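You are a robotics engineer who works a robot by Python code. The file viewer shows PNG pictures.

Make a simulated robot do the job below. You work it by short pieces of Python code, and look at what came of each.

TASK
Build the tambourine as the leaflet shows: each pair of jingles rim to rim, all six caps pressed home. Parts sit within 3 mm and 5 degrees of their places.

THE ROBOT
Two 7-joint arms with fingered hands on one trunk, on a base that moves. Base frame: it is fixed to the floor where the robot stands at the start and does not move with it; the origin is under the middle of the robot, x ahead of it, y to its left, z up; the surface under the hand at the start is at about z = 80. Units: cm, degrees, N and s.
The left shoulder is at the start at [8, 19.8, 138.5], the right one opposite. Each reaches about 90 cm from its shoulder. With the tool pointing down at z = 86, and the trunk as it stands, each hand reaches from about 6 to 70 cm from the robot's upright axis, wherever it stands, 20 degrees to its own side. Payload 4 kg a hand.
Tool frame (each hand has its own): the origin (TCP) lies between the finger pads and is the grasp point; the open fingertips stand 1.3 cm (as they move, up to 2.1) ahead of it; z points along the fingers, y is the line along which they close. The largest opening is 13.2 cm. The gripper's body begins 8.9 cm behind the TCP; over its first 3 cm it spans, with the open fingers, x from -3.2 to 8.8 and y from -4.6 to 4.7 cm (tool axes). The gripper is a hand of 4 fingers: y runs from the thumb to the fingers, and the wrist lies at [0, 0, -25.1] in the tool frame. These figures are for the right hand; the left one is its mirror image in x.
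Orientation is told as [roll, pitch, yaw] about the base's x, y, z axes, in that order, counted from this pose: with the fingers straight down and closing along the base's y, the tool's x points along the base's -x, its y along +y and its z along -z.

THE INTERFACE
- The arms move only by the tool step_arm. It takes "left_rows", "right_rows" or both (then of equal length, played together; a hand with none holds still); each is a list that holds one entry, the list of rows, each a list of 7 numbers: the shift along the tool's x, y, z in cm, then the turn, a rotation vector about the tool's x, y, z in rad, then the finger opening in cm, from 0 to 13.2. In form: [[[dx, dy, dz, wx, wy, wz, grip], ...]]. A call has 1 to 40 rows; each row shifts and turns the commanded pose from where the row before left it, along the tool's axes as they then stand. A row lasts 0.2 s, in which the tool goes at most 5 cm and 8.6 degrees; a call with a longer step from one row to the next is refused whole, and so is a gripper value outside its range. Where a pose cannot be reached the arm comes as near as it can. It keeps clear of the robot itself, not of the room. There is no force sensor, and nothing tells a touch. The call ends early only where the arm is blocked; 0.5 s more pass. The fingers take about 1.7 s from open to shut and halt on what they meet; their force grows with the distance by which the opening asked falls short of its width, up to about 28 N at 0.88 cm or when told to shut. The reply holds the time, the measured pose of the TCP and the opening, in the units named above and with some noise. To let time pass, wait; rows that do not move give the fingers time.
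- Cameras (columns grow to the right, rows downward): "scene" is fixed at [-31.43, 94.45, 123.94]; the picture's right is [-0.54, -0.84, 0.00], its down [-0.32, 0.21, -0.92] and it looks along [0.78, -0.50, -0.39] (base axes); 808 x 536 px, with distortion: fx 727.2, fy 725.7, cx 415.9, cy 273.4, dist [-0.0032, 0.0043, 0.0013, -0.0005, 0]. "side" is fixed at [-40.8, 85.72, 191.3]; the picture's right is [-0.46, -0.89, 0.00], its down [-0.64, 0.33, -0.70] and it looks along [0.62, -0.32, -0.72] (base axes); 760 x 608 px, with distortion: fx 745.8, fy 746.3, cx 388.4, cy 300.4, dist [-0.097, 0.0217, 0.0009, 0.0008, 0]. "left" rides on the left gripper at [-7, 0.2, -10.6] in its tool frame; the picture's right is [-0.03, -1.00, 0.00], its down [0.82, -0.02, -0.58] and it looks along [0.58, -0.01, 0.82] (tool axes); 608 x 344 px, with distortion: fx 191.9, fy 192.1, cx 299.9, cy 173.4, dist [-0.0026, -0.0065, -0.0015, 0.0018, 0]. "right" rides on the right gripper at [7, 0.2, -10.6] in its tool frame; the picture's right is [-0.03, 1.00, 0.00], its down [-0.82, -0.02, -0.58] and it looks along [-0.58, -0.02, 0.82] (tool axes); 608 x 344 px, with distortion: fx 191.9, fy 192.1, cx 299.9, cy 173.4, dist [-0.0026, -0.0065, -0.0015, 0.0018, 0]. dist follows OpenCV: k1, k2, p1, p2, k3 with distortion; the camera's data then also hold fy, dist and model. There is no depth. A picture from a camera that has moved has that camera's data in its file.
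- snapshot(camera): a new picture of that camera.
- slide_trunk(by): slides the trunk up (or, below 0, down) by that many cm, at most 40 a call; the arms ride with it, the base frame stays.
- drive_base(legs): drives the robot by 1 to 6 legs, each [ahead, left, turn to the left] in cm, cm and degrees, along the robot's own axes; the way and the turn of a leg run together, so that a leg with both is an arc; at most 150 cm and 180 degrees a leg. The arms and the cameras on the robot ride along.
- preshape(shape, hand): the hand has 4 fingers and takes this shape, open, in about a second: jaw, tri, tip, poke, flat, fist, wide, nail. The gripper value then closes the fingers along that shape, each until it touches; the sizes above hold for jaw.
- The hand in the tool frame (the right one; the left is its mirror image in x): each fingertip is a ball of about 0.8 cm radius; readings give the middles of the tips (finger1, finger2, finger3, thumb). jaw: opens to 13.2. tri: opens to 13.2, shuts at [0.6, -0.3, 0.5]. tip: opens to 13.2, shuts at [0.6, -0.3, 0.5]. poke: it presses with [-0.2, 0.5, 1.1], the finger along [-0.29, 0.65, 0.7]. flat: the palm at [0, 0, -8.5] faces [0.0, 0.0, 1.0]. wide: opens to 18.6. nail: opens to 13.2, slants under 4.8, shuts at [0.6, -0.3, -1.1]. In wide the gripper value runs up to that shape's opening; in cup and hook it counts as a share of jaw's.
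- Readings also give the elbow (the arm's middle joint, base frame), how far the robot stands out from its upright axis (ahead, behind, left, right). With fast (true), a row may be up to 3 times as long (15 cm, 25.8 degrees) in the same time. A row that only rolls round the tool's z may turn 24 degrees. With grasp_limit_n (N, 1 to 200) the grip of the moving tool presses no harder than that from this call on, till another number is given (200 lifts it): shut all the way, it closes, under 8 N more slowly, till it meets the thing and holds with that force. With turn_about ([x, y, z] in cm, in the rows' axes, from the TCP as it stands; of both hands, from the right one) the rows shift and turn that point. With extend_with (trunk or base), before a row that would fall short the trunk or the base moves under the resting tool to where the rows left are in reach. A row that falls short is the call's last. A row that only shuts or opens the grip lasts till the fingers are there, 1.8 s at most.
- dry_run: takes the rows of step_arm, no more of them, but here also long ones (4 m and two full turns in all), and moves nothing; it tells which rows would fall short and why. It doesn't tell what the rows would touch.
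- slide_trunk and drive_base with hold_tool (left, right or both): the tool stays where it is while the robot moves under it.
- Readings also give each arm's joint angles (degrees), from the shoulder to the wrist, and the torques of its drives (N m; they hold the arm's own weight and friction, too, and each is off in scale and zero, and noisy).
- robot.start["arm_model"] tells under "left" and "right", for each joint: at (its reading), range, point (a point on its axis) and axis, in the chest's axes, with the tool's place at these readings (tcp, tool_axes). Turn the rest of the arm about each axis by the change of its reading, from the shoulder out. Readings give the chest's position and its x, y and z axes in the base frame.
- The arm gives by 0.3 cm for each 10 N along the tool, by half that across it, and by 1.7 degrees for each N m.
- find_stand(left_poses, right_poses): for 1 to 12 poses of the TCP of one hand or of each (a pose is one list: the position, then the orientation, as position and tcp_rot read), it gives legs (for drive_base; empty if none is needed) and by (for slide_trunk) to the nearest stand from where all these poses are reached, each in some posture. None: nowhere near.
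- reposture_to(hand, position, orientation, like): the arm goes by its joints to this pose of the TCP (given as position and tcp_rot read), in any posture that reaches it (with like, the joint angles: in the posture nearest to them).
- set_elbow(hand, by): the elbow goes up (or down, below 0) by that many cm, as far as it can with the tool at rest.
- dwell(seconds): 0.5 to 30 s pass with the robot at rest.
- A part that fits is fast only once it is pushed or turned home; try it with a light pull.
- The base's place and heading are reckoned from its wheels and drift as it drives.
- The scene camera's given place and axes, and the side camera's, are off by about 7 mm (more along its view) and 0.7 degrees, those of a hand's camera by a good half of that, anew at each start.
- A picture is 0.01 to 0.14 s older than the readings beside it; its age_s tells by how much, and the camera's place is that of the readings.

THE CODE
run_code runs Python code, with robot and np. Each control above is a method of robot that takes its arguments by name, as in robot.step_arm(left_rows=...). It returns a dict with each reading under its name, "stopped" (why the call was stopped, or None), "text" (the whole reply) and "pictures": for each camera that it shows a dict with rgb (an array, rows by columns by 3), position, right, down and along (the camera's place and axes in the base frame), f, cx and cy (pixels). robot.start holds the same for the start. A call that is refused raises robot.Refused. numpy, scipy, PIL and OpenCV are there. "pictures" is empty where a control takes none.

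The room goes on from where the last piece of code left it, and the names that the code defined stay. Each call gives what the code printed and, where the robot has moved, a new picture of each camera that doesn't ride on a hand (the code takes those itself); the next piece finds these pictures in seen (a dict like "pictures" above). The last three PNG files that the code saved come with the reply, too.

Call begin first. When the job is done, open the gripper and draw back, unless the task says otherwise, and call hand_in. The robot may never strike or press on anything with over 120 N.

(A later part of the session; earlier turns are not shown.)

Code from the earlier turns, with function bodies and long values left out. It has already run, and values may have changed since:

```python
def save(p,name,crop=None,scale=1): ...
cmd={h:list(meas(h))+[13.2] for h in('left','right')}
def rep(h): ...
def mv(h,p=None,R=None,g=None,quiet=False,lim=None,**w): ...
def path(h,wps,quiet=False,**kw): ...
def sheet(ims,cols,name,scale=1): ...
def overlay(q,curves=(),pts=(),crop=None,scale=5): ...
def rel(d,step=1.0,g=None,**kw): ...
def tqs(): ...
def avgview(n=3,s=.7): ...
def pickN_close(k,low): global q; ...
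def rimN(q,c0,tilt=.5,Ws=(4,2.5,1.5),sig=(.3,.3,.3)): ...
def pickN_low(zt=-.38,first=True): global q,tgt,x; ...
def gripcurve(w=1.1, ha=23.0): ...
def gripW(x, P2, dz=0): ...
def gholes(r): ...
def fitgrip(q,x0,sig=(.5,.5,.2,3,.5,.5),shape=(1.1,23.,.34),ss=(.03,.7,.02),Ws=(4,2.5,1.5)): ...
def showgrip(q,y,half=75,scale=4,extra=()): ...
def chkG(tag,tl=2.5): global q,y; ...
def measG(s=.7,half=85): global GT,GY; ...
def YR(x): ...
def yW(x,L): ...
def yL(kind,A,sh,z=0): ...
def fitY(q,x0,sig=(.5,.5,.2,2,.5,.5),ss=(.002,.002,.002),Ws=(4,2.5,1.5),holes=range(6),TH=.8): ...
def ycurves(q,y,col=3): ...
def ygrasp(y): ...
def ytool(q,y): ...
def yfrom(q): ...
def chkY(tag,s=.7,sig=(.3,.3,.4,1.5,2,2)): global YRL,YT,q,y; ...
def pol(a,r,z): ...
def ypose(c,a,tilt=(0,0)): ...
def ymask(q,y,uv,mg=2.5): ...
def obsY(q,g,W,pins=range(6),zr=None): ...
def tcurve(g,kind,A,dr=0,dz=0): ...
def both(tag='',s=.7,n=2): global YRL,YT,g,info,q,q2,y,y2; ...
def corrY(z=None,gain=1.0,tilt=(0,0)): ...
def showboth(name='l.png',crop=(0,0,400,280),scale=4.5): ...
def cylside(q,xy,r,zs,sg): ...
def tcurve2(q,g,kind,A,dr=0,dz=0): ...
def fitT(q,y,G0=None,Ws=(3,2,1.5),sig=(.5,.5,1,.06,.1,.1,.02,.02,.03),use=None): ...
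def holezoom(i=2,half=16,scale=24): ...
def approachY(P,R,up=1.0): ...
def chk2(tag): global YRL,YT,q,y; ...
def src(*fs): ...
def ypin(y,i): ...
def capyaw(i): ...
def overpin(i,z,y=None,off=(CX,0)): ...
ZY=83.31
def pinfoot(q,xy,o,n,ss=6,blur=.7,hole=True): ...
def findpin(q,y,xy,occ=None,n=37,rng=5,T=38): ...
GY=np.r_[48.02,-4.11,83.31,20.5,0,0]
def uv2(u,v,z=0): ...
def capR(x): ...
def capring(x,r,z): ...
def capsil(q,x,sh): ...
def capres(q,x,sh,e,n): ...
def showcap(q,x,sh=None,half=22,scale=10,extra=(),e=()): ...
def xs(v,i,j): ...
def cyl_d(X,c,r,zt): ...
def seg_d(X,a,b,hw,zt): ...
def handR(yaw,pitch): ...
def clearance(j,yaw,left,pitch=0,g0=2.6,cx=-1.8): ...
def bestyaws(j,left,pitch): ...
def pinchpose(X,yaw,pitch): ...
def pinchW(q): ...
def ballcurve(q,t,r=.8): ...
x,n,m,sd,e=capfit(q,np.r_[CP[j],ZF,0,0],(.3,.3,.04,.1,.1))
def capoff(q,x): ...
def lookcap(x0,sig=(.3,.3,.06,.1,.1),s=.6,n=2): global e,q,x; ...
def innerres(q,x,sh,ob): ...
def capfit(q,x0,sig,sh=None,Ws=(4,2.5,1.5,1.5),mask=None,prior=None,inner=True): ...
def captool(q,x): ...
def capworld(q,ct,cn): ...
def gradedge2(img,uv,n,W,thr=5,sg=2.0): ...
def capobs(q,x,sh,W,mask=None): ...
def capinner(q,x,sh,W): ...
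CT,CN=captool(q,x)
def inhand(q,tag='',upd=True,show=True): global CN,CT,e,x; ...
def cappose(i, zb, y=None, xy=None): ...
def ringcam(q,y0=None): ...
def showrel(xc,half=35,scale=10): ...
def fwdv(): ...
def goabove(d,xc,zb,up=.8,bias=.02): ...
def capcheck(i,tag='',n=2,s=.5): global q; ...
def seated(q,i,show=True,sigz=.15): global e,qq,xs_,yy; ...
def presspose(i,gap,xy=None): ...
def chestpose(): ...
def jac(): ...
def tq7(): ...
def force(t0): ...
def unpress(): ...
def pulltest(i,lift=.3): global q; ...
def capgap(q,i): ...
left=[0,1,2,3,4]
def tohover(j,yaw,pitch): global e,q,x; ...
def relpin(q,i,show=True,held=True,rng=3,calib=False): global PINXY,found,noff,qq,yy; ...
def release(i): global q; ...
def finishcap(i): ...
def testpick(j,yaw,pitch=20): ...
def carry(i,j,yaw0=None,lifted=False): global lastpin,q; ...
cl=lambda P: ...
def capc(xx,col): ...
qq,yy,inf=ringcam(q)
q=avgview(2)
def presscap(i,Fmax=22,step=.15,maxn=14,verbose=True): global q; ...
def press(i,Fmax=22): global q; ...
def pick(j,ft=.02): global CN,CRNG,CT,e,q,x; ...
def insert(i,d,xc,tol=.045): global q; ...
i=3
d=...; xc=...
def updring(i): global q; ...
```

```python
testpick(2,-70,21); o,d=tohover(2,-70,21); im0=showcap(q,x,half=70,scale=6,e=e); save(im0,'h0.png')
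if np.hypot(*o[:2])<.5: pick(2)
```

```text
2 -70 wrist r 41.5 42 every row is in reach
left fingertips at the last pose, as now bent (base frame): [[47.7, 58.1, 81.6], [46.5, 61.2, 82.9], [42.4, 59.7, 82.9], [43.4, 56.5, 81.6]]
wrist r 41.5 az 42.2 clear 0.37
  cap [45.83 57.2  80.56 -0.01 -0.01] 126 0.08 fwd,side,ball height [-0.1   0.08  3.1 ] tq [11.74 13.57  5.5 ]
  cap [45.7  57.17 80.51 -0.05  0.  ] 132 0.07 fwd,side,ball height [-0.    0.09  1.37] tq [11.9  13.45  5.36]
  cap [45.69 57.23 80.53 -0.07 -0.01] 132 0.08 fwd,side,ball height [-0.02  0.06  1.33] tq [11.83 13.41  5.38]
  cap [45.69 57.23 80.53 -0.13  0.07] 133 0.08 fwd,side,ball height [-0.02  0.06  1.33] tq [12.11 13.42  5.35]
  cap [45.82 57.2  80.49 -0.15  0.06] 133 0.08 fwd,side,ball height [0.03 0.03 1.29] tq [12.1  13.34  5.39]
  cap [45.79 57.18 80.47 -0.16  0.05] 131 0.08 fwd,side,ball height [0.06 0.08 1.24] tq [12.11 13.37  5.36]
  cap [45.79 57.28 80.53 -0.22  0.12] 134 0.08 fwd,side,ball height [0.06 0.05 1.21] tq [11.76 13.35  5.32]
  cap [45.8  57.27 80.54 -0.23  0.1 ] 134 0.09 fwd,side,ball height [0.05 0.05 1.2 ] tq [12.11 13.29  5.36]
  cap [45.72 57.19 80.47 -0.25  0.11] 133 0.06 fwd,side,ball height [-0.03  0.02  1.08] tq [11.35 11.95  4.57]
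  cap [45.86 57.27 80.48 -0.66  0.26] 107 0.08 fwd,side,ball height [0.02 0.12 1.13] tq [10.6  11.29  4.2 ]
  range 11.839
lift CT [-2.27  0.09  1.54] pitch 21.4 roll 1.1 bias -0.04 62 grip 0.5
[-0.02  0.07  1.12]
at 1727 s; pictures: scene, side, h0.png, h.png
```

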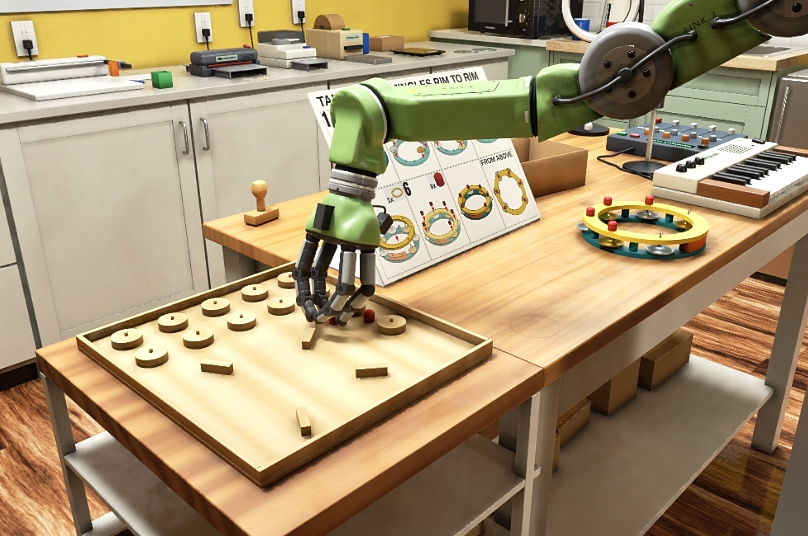

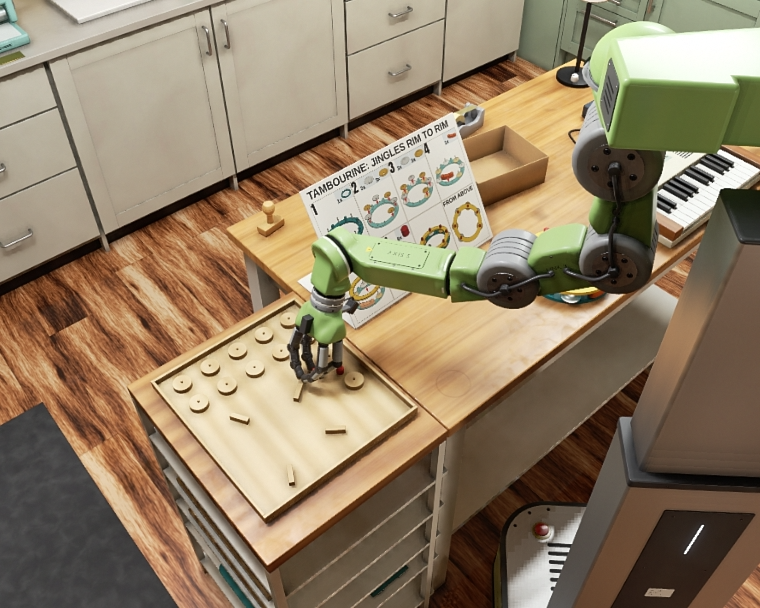

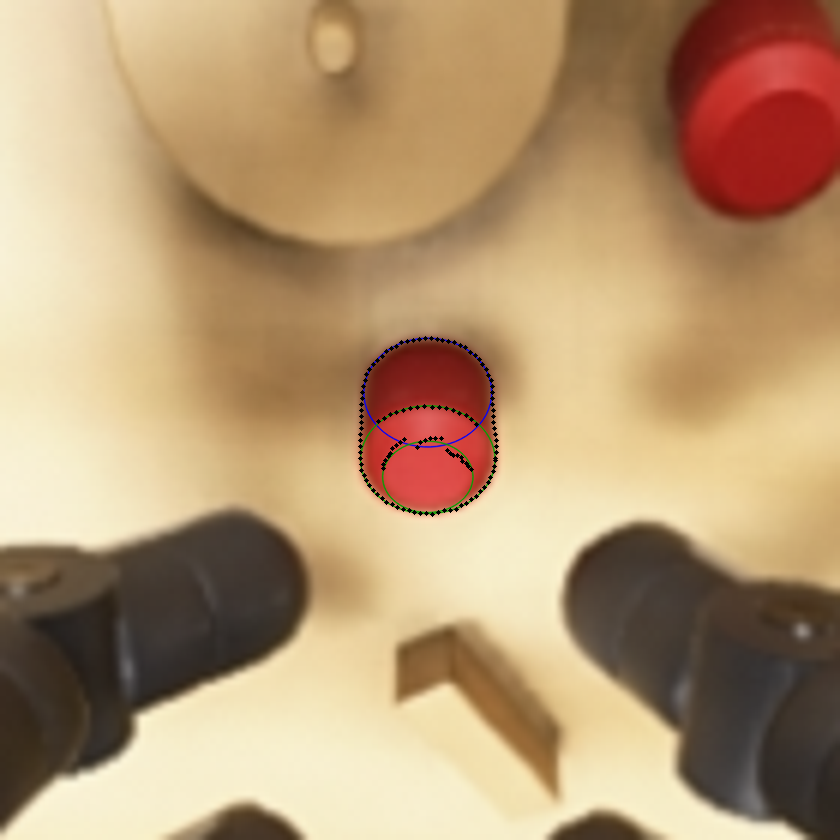

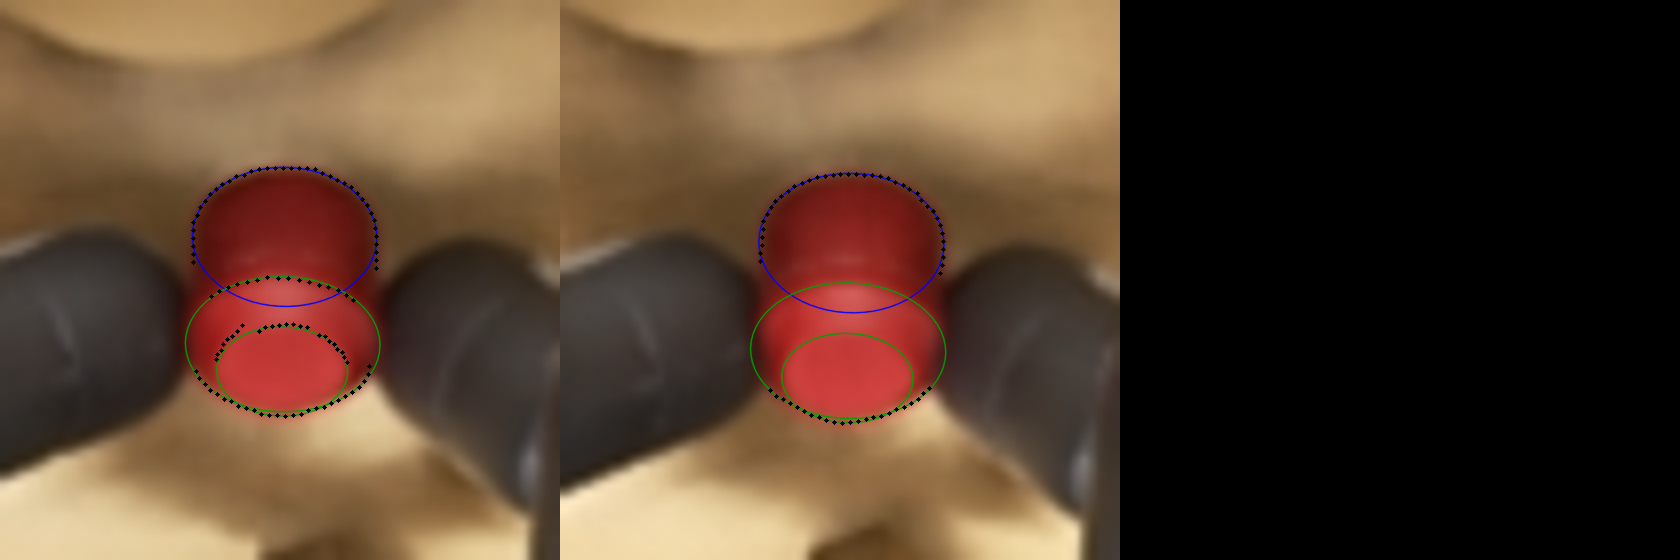

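```python
CRNG=11.78; i=5; d,xc=carry(i,2); import shutil; shutil.copy('h.png','h0.png')
if np.linalg.norm(d)<.6: ok,d,xc=insert(i,d,xc)
```

```text
up CT [-2.27  0.1   1.51] pitch 21.3 roll 2.7 bias -0.23 66 grip 0.6
left t 1730.3 p [46.6  54.23 91.08] rpy [-0.1, -0.1, -69.9] err [-0.15 -0.07 -0.05] rot [-0.13  0.06  0.1 ] grip 0.6 q [78.5, -13.8, 74.5, 33.2, 38.3, -115.1, 10.6]
there CT [-2.25  0.09  1.51] pitch 20.6 roll 3.1 bias -0.03 60 grip 0.64
over CT [-2.26  0.14  1.52] pitch 21.0 roll -0.5 bias -0.13 64 grip 0.48
  pin-cap fwd 0.157 side 0.266  bottom z 85.59 tilt [1.3 3.3] ring [48.49 -3.75] 22.05 dz -0.05 res {4: '0.02,-0.03', 5: '-0.01,0.00'} v -0.05,-0.00 tq [12.77 13.6   5.53]
left t 1741.2 p [ 46.64 -14.24  87.77] rpy [3.2, 20.4, 78.4] err [ 0.24 -0.01 -0.03] rot [ 0.19 -0.14  0.  ] grip 0.48 q [-10.5, -7.5, 51.7, 50.1, 52.4, -105.0, -117.4]
a CT [-2.27  0.14  1.51] pitch 21.5 roll -0.6 bias -0.09 64 grip 0.48
  pin-cap fwd 0.073 side -0.037  bottom z 84.43 tilt [1.8 3.4] ring [48.41 -3.83] 22.32 dz -0.04 res {4: '0.02,-0.02'} v -0.01,0.02 tq [12.65 13.43  5.49]
b CT [-2.27  0.14  1.51] pitch 21.4 roll -0.6 bias -0.12 65 grip 0.48
  pin-cap fwd -0.061 side -0.019  bottom z 84.37 tilt [1.7 3.5] ring [48.42 -3.82] 22.39 dz 0.02 res {4: '0.01,-0.02'} v -0.02,0.02 tq [12.35 13.49  5.63]
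d0 CT [-2.28  0.14  1.51] pitch 21.7 roll -0.7 bias -0.07 63 grip 0.48
  pin-cap fwd 0.030 side -0.009  bottom z 84.24 tilt [1.9 3.4] ring [48.4  -3.87] 22.38 dz -0.06 res {4: '0.01,-0.02'} v -0.02,0.02 tq [12.74 13.35  5.51]
d1 CT [-2.35  0.15  1.48] pitch 25.8 roll -0.7 bias -0.12 63 grip 0.47
  pin-cap fwd 0.026 side 0.036  bottom z 84.07 tilt [6.  2.5] ring [48.43 -3.82] 22.38 dz -0.02 res {4: '0.01,-0.02'} v -0.02,0.02 tq [13.1  13.42  5.56]
stopped on load or tilt
inserted False
at 1747 s; pictures: scene, side, h0.png, h.png
```

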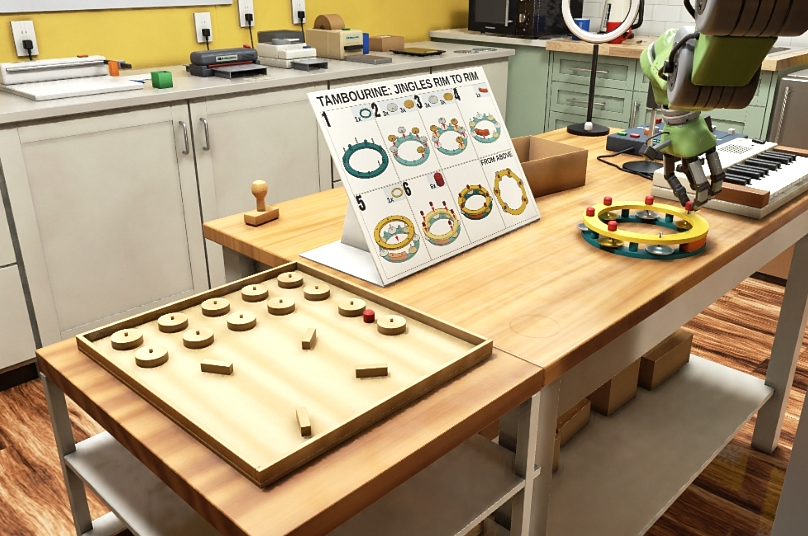

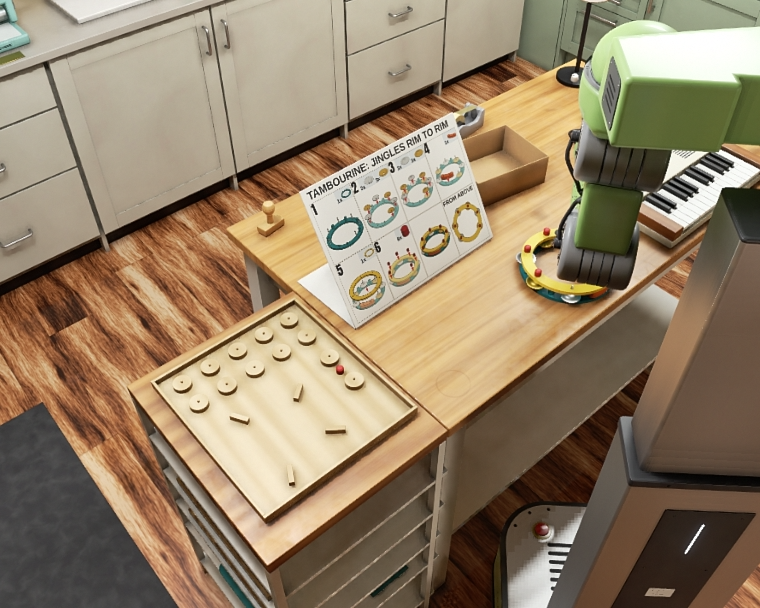

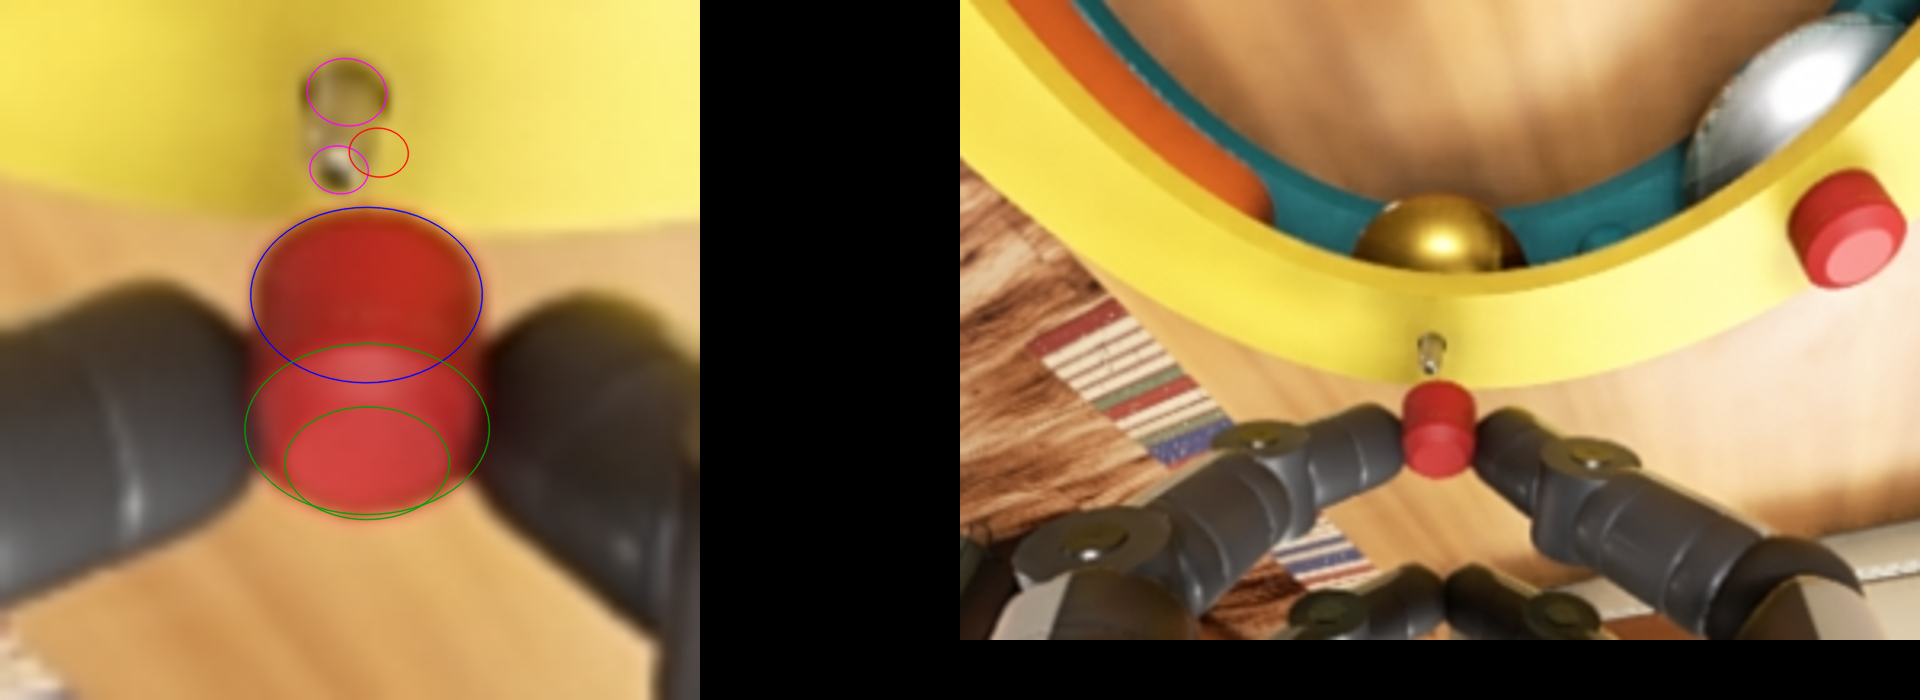

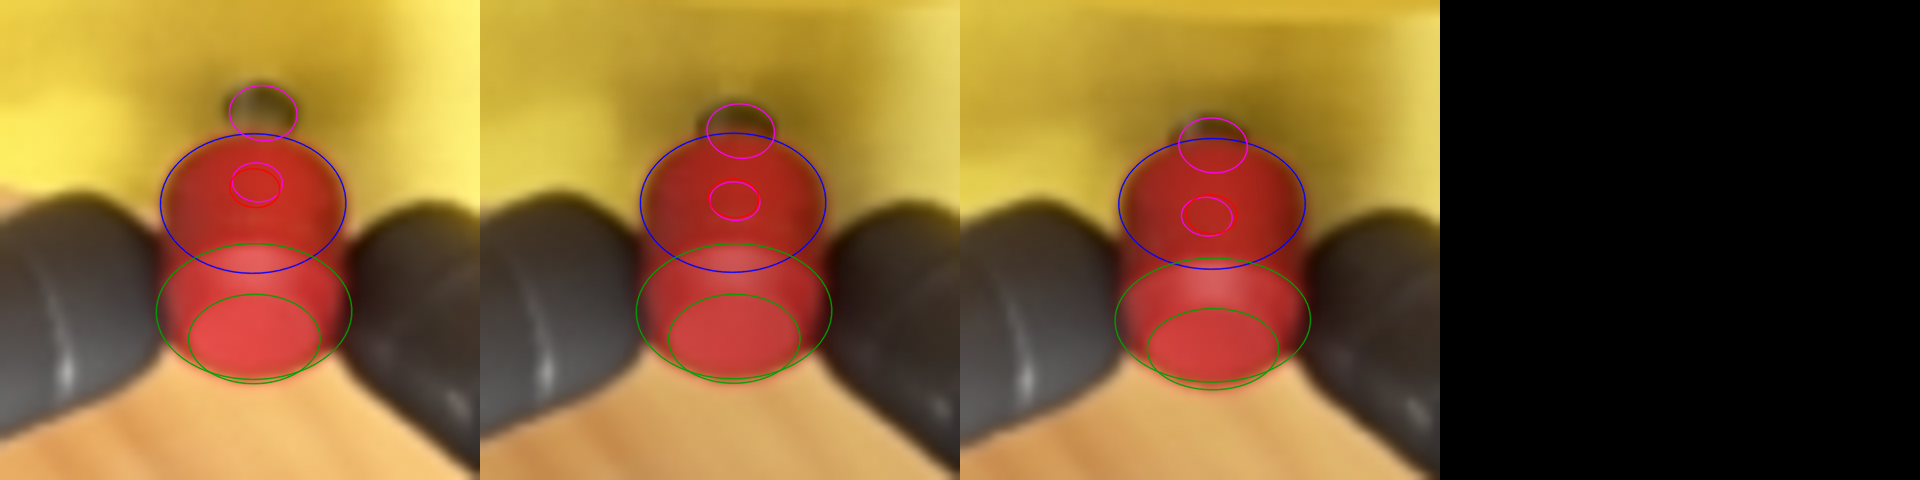

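```python
rel([0,0,.4],.2); CRNG=11.82; q=avgview(2); inhand(q,'free'); GY[:2]=yy[:2]; GY[3]=22.3
P,R=cappose(i,85.5); path('left',[dict(p=cmd['left'][0]+[0,0,1.0],step=.5),dict(p=P+[0,0,.6],R=R,step=.5,ang=2),dict(p=P,step=.3)],quiet=True)
q=avgview(3); inhand(q,'over'); d,xc=relpin(q,i,calib=True); save(showrel(xc),'h0.png')
VB=(PINXY-ypin(yy,i)[:2]); print('pin off ring model',VB@fwdv()[:2])
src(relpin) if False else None
_rel=relpin
def relpin(q,i,show=True,held=True,rng=3,calib=False):
    global PINXY,VB
    d,xc=_rel(q,i,show=show,held=held,rng=rng,calib=calib); r=PINXY-yy[:2]; L=np.linalg.norm(r)
    if calib: VB=L
    else:
        P1=yy[:2]+r/L*VB; d=d+np.r_[P1-PINXY,0]; PINXY=P1
        if show: print('     with the sighted radius: fwd %.3f'%(d@fwdv()))
    return d,xc
VB=np.linalg.norm(PINXY-yy[:2]); print(VB)
ok,d,xc=insert(i,d,xc)
```

```text
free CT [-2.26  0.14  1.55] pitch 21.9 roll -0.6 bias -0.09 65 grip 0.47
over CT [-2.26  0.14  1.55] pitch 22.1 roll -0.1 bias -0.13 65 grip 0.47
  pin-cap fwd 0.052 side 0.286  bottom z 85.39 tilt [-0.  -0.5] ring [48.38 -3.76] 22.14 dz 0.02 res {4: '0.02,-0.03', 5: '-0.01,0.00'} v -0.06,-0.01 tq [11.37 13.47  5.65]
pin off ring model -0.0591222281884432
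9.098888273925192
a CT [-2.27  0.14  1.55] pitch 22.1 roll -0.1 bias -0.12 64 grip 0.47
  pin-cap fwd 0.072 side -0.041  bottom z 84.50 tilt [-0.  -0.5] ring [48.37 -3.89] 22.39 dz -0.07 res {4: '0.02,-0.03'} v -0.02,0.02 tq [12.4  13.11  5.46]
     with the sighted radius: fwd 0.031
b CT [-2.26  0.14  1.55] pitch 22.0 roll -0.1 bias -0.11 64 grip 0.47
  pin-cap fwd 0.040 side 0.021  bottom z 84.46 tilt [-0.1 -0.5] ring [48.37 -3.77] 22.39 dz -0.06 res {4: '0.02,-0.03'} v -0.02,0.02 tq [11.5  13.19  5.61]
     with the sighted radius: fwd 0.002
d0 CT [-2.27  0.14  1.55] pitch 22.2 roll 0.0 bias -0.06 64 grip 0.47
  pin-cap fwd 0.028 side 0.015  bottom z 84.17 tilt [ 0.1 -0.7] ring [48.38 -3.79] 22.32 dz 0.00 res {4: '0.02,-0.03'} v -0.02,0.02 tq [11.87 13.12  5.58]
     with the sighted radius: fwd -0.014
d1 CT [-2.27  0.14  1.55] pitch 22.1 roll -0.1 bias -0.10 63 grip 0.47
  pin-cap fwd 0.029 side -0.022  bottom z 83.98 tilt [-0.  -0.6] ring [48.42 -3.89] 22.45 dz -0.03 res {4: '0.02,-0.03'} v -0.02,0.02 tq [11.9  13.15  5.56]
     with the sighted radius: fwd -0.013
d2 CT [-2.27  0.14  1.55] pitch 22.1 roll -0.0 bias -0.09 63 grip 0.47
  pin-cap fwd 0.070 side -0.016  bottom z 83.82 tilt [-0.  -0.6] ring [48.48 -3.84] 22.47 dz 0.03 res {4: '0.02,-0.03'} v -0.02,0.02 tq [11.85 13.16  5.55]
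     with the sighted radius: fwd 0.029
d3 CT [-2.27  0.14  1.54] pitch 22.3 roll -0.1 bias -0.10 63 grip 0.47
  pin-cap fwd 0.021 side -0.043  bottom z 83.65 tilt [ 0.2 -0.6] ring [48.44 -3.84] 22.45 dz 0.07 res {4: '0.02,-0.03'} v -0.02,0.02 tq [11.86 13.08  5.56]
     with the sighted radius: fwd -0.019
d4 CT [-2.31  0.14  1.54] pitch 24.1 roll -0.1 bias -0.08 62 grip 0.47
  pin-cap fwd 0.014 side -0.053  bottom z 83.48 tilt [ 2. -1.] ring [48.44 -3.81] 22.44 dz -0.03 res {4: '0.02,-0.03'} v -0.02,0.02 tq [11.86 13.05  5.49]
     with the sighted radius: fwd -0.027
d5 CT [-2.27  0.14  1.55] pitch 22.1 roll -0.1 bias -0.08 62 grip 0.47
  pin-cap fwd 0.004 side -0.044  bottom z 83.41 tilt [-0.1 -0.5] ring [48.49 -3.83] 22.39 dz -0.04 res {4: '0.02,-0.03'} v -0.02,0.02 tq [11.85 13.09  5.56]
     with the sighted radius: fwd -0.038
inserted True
at 1761 s; pictures: scene, side, h0.png, h.png
```

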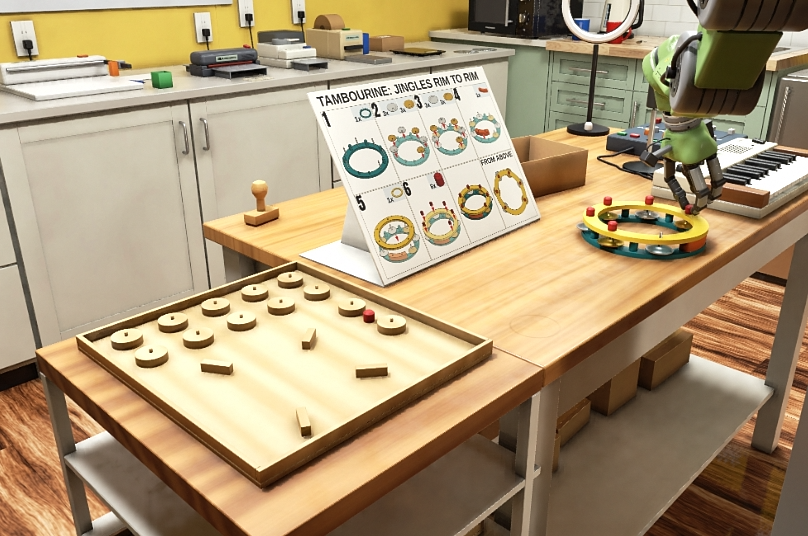

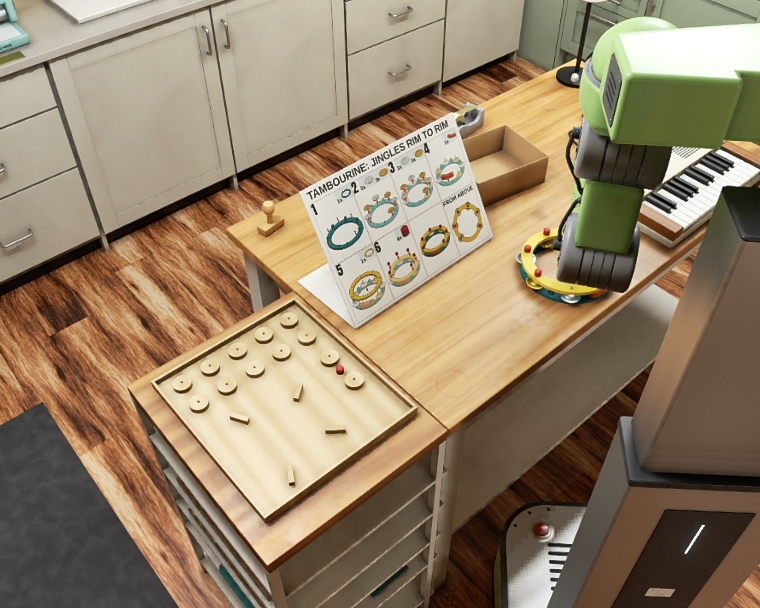

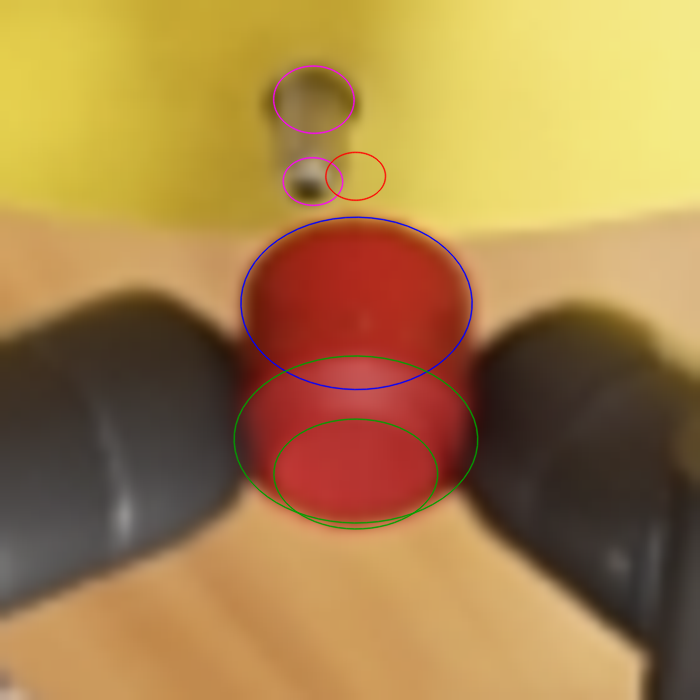

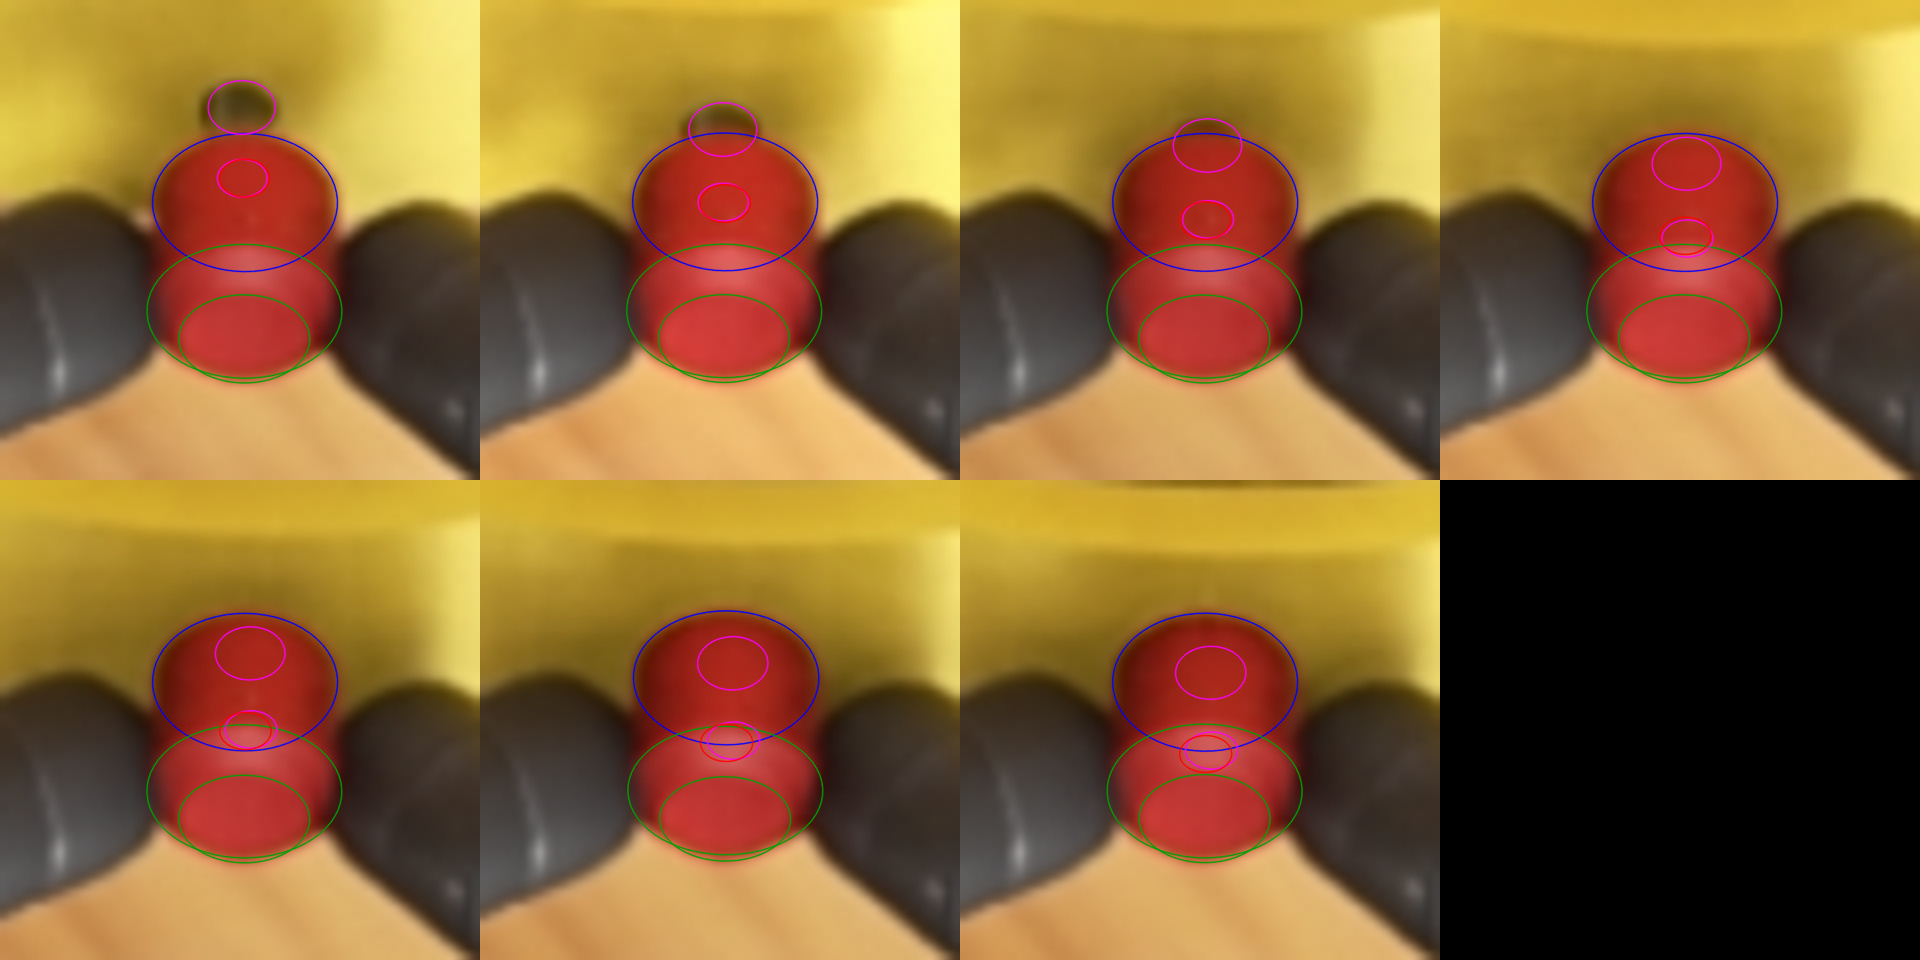

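```python
GY[:2]=yy[:2]; GY[3]=22.4; im=release(5); qa,qb,slip=pulltest(5,.4); print('UNPRESSED gap before/during pull',capgap(qa,5),capgap(qb,5))
sheet([im]+[overlay(a,[],crop=(260,90,340,170),scale=6) for a in(qa,qb)],3,'h.png')
```

```text
cap 5 bottom [ 46.37 -12.7   83.32] tilt [0.4 1. ] n 128 a 22.23 ring [48.39 -3.79] dz 0.04
  cap 5 bottom [ 46.48 -12.71  83.34] tilt [0.1 1.6] n 129 a 22.22 ring [48.5  -3.82] dz 0.05
  hand rose 0.38; ring at the pin fell back from the hand by 0.31; ring tilt [ 0.3  -0.26] [ 0.26 -0.21] F [ 0.1 -0.1 -0.5]
UNPRESSED gap before/during pull -0.013 0.278
at 1776 s; pictures: scene, side, h.png
```

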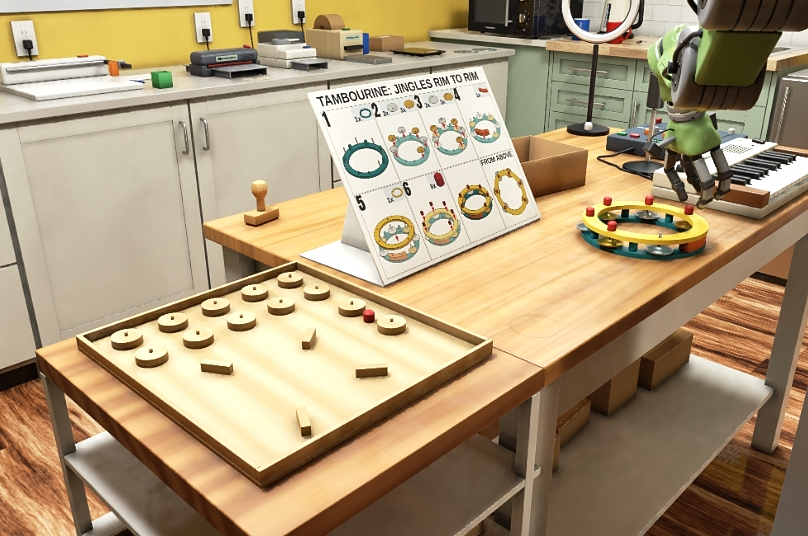

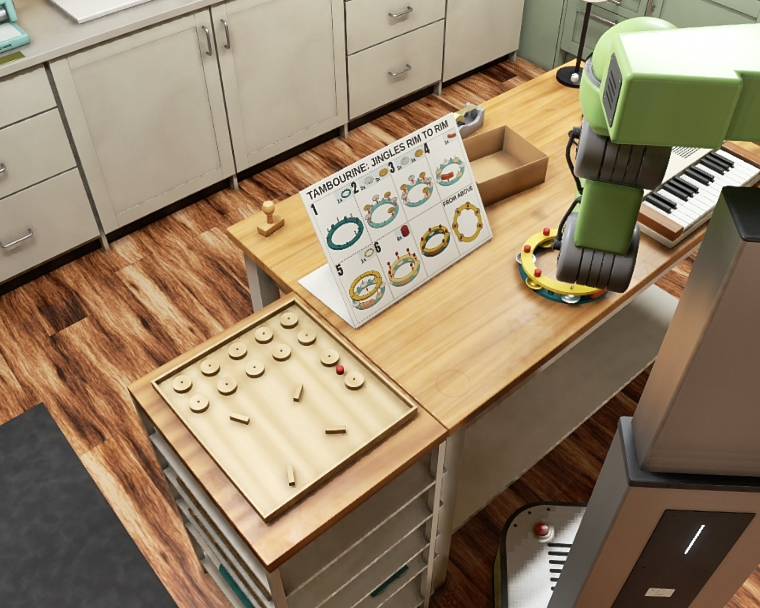

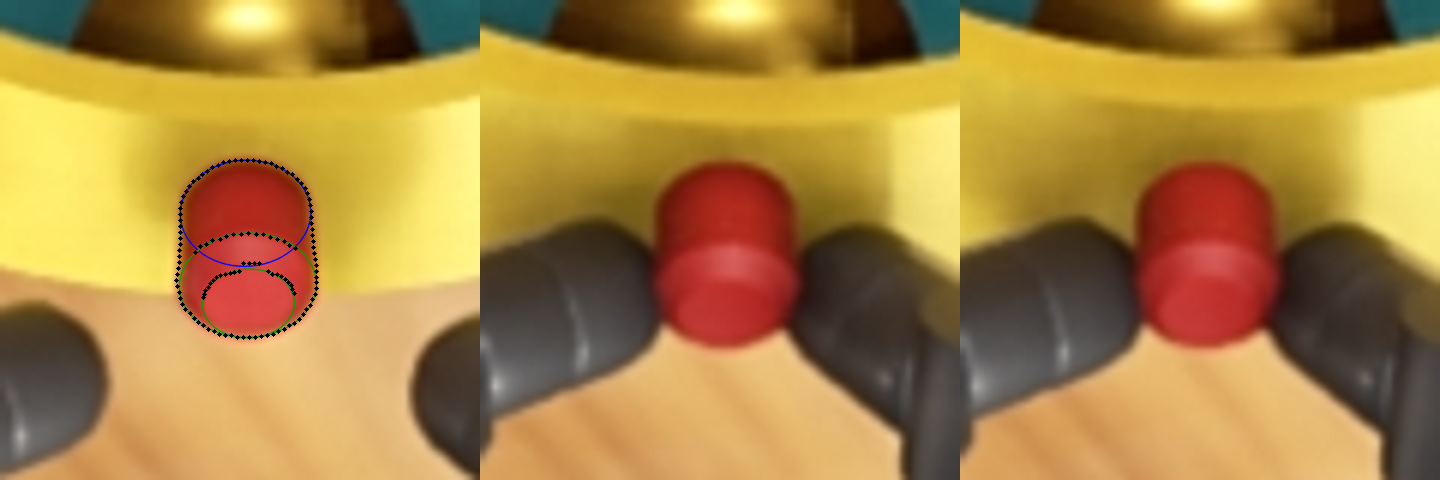

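```python
def pressandtest(i):
    global q
    q=avgview(2); seated(q,i); assert abs(xs_[2]-ZY)<.2 and np.abs(xs_[3:]).max()<6
    ims_=[press(i)]; qa,qb,slip=pulltest(i,.4); print('gap before/during pull',capgap(qa,i),capgap(qb,i))
    ims_+=[overlay(a,[],crop=(260,90,340,170),scale=6) for a in(qa,qb)]; sheet(ims_,3,'h.png')
pressandtest(5); updring(5)
```

```text
cap 5 bottom [ 46.35 -12.58  83.3 ] tilt [0.5 1.4] n 128 a 21.88 ring [48.42 -3.7 ] dz -0.05
  cap 5 bottom [ 46.42 -12.56  83.15] tilt [-0. -1.] n 91 a 21.89 ring [48.49 -3.67] dz -0.02
  tips over cap: off [-0.01 -0.02  0.22] ty 0.19
   down 0.25 lag [ 0.2  -0.02  0.07] F [-0.  -0.4  2.1] tip shift 0.00
   down 0.50 lag [0.21 0.   0.32] F [-1.9  1.   8.4] tip shift 0.00
   down 0.75 lag [ 0.24 -0.03  0.54] F [-3.1  2.4 13. ] tip shift 0.00
   down 1.00 lag [ 0.23 -0.04  0.77] F [-4.2  3.8 17.6] tip shift -0.04
   down 1.25 lag [ 0.3  -0.2   0.59] F [-1.3  0.2 14.3] tip shift -0.25
   down 1.50 lag [ 0.3  -0.13  0.73] F [-2.4  2.  18.1] tip shift -0.42
  cap 5 bottom [ 46.21 -12.62  83.37] tilt [0.2 0.8] n 128 a 21.43 ring [48.35 -3.74] dz 0.03
  hand rose 0.43; ring at the pin fell back from the hand by 0.07; ring tilt [ 0.35 -0.28] [-0.72 -0.02] F [-0.5  1.  -2.3]
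gap before/during pull 0.064 0.041
  cap 5 bottom [ 46.28 -12.72  83.35] tilt [0.5 0.9] n 129 a 21.80 ring [48.37 -3.82] dz 0.08
[48.37 -3.82 83.31 21.8   0.    0.  ]
at 1807 s; pictures: scene, side, h.png
```

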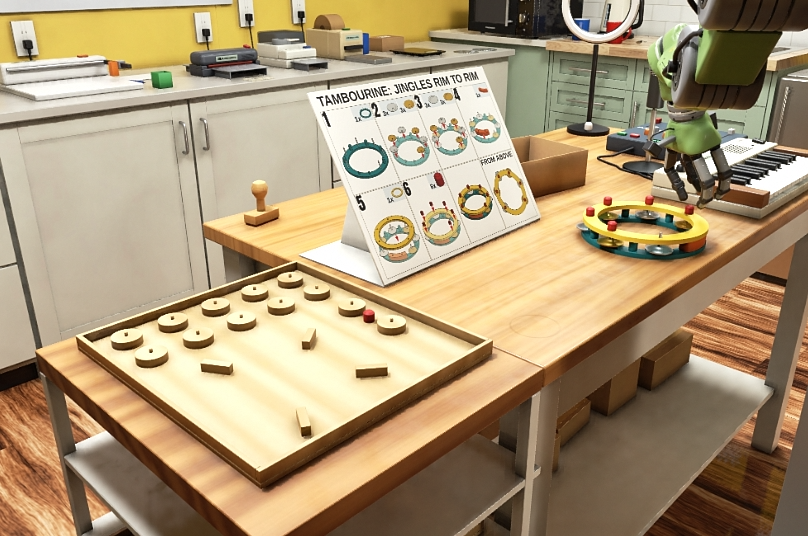

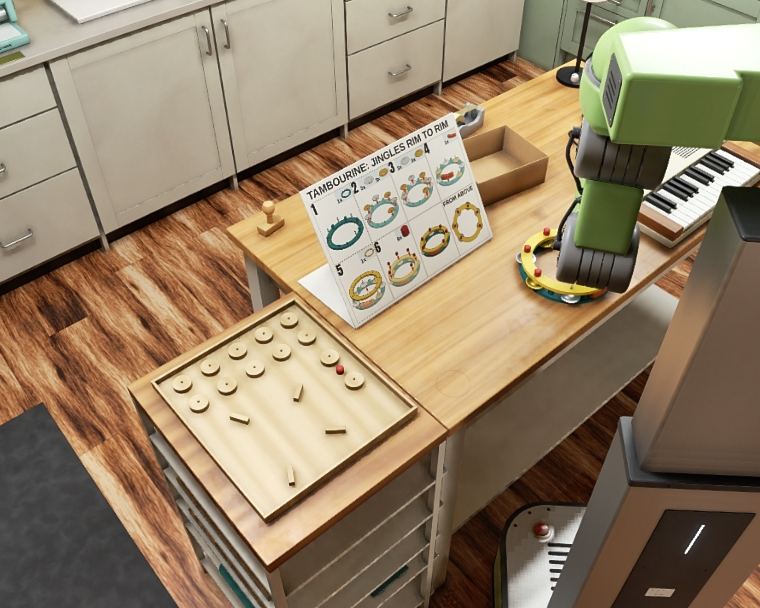

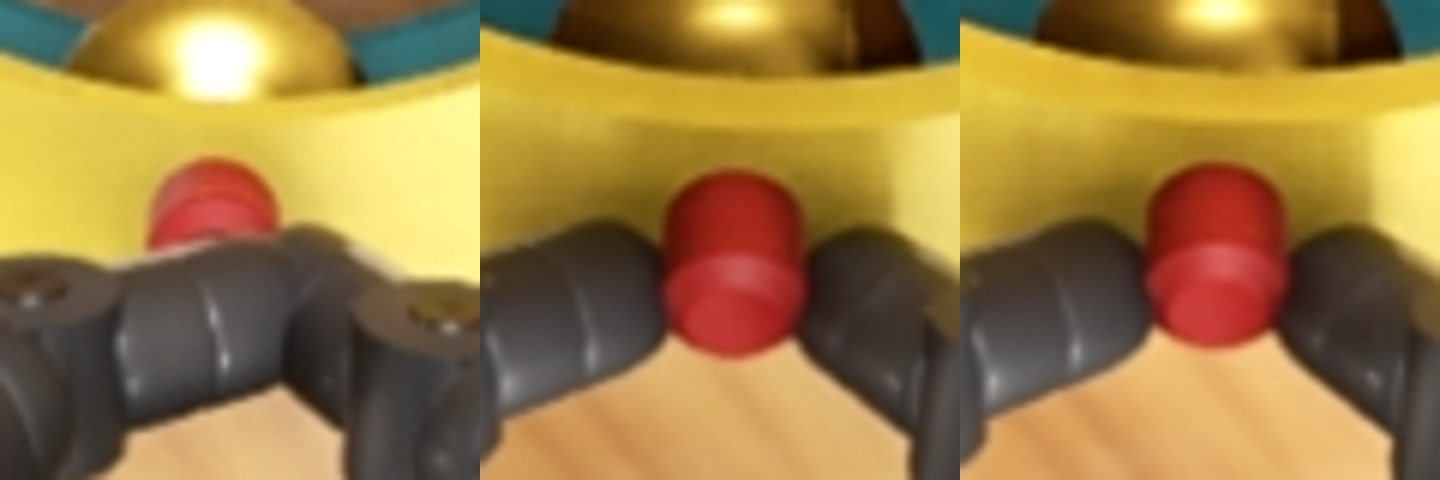

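```python
for pitch in(20,23,26):
    print(pitch,[(y_,float(round(clearance(0,y_,[0],pitch,g0=2.4),2))) for y_ in range(-30,45,5)])
testpick(0,25,24)
```

```text
20 [(-30, -0.09), (-25, 0.08), (-20, 0.02), (-15, -0.1), (-10, -0.12), (-5, -0.12), (0, -0.11), (5, -0.11), (10, -0.11), (15, -0.02), (20, 0.14), (25, -0.02), (30, -0.1), (35, -0.11), (40, -0.11)]
23 [(-30, -0.09), (-25, 0.08), (-20, 0.15), (-15, 0.06), (-10, 0.06), (-5, 0.06), (0, 0.07), (5, 0.07), (10, 0.08), (15, 0.15), (20, 0.21), (25, 0.16), (30, 0.08), (35, 0.07), (40, 0.07)]
26 [(-30, -0.09), (-25, 0.08), (-20, 0.25), (-15, 0.23), (-10, 0.2), (-5, 0.15), (0, 0.12), (5, 0.11), (10, 0.12), (15, 0.15), (20, 0.19), (25, 0.25), (30, 0.27), (35, 0.25), (40, 0.25)]
0 25 wrist r 48.8 45 every row is in reach
left fingertips at the last pose, as now bent (base frame): [[43.3, 55.0, 81.6], [40.3, 53.5, 83.0], [42.2, 49.4, 83.1], [45.2, 50.8, 81.6]]
at 1807 s; pictures: scene, side
```

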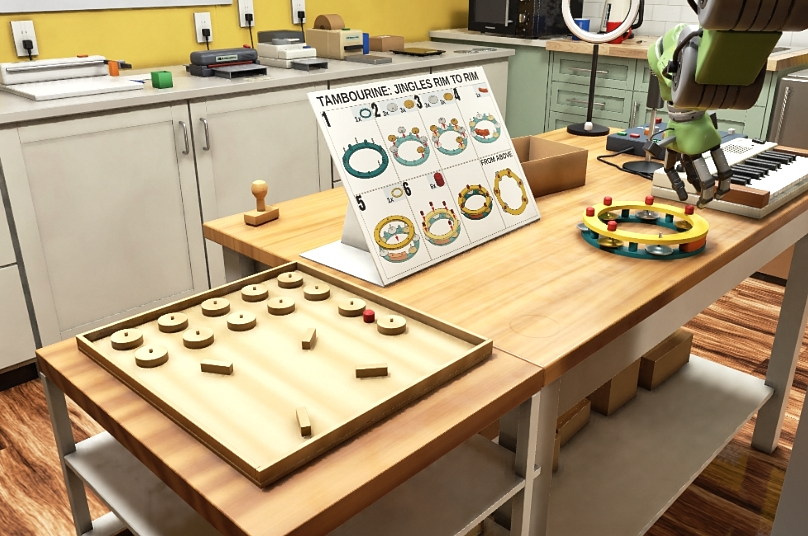

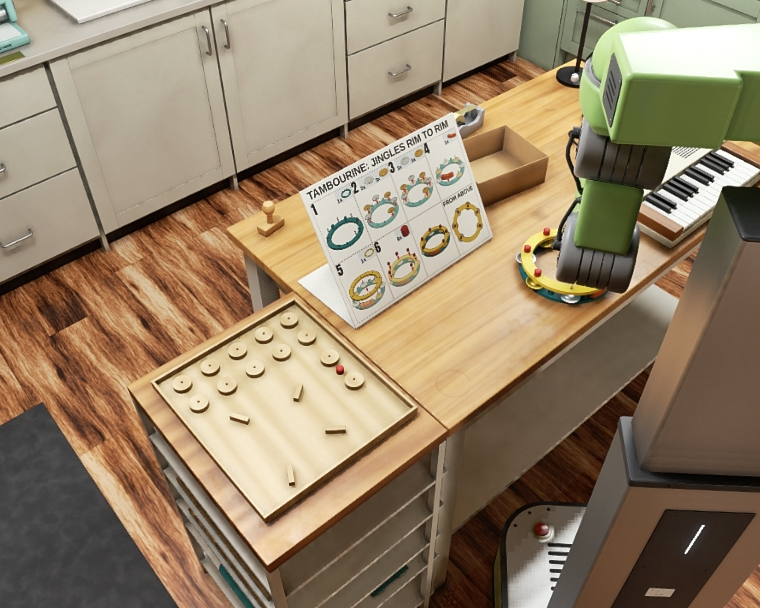

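```python
o,d=tohover(0,28,25); rep('left'); mv('left',g=2.3,quiet=True); o,d=lookcap(x,sig=(.3,.3,.04,.1,.1)); save(showcap(q,x,half=80,scale=6,e=e,extra=[(ballcurve(q,t),3) for t in q['tips']]),'h.png')
```

```text
wrist r 49.4 az 45.0 clear 0.23
  cap [44.24 52.92 80.45 -0.02  0.03] 119 0.14 fwd,side,ball height [0.23 0.02 3.14] tq [16.51 13.44  4.64]
left t 1822.7 p [43.1  52.28 84.87] rpy [0.1, 25.2, 27.9] err [ 0.16  0.07 -0.16] rot [-0.01  0.22 -0.14] grip 2.57 q [75.7, 12.5, 50.6, 14.1, 37.4, -126.2, 118.0]
  cap [44.21 52.9  80.42 -0.02  0.05] 111 0.13 fwd,side,ball height [0.27 0.02 3.17] tq [16.65 13.34  4.65]
at 1824 s; pictures: scene, side, h.png
```

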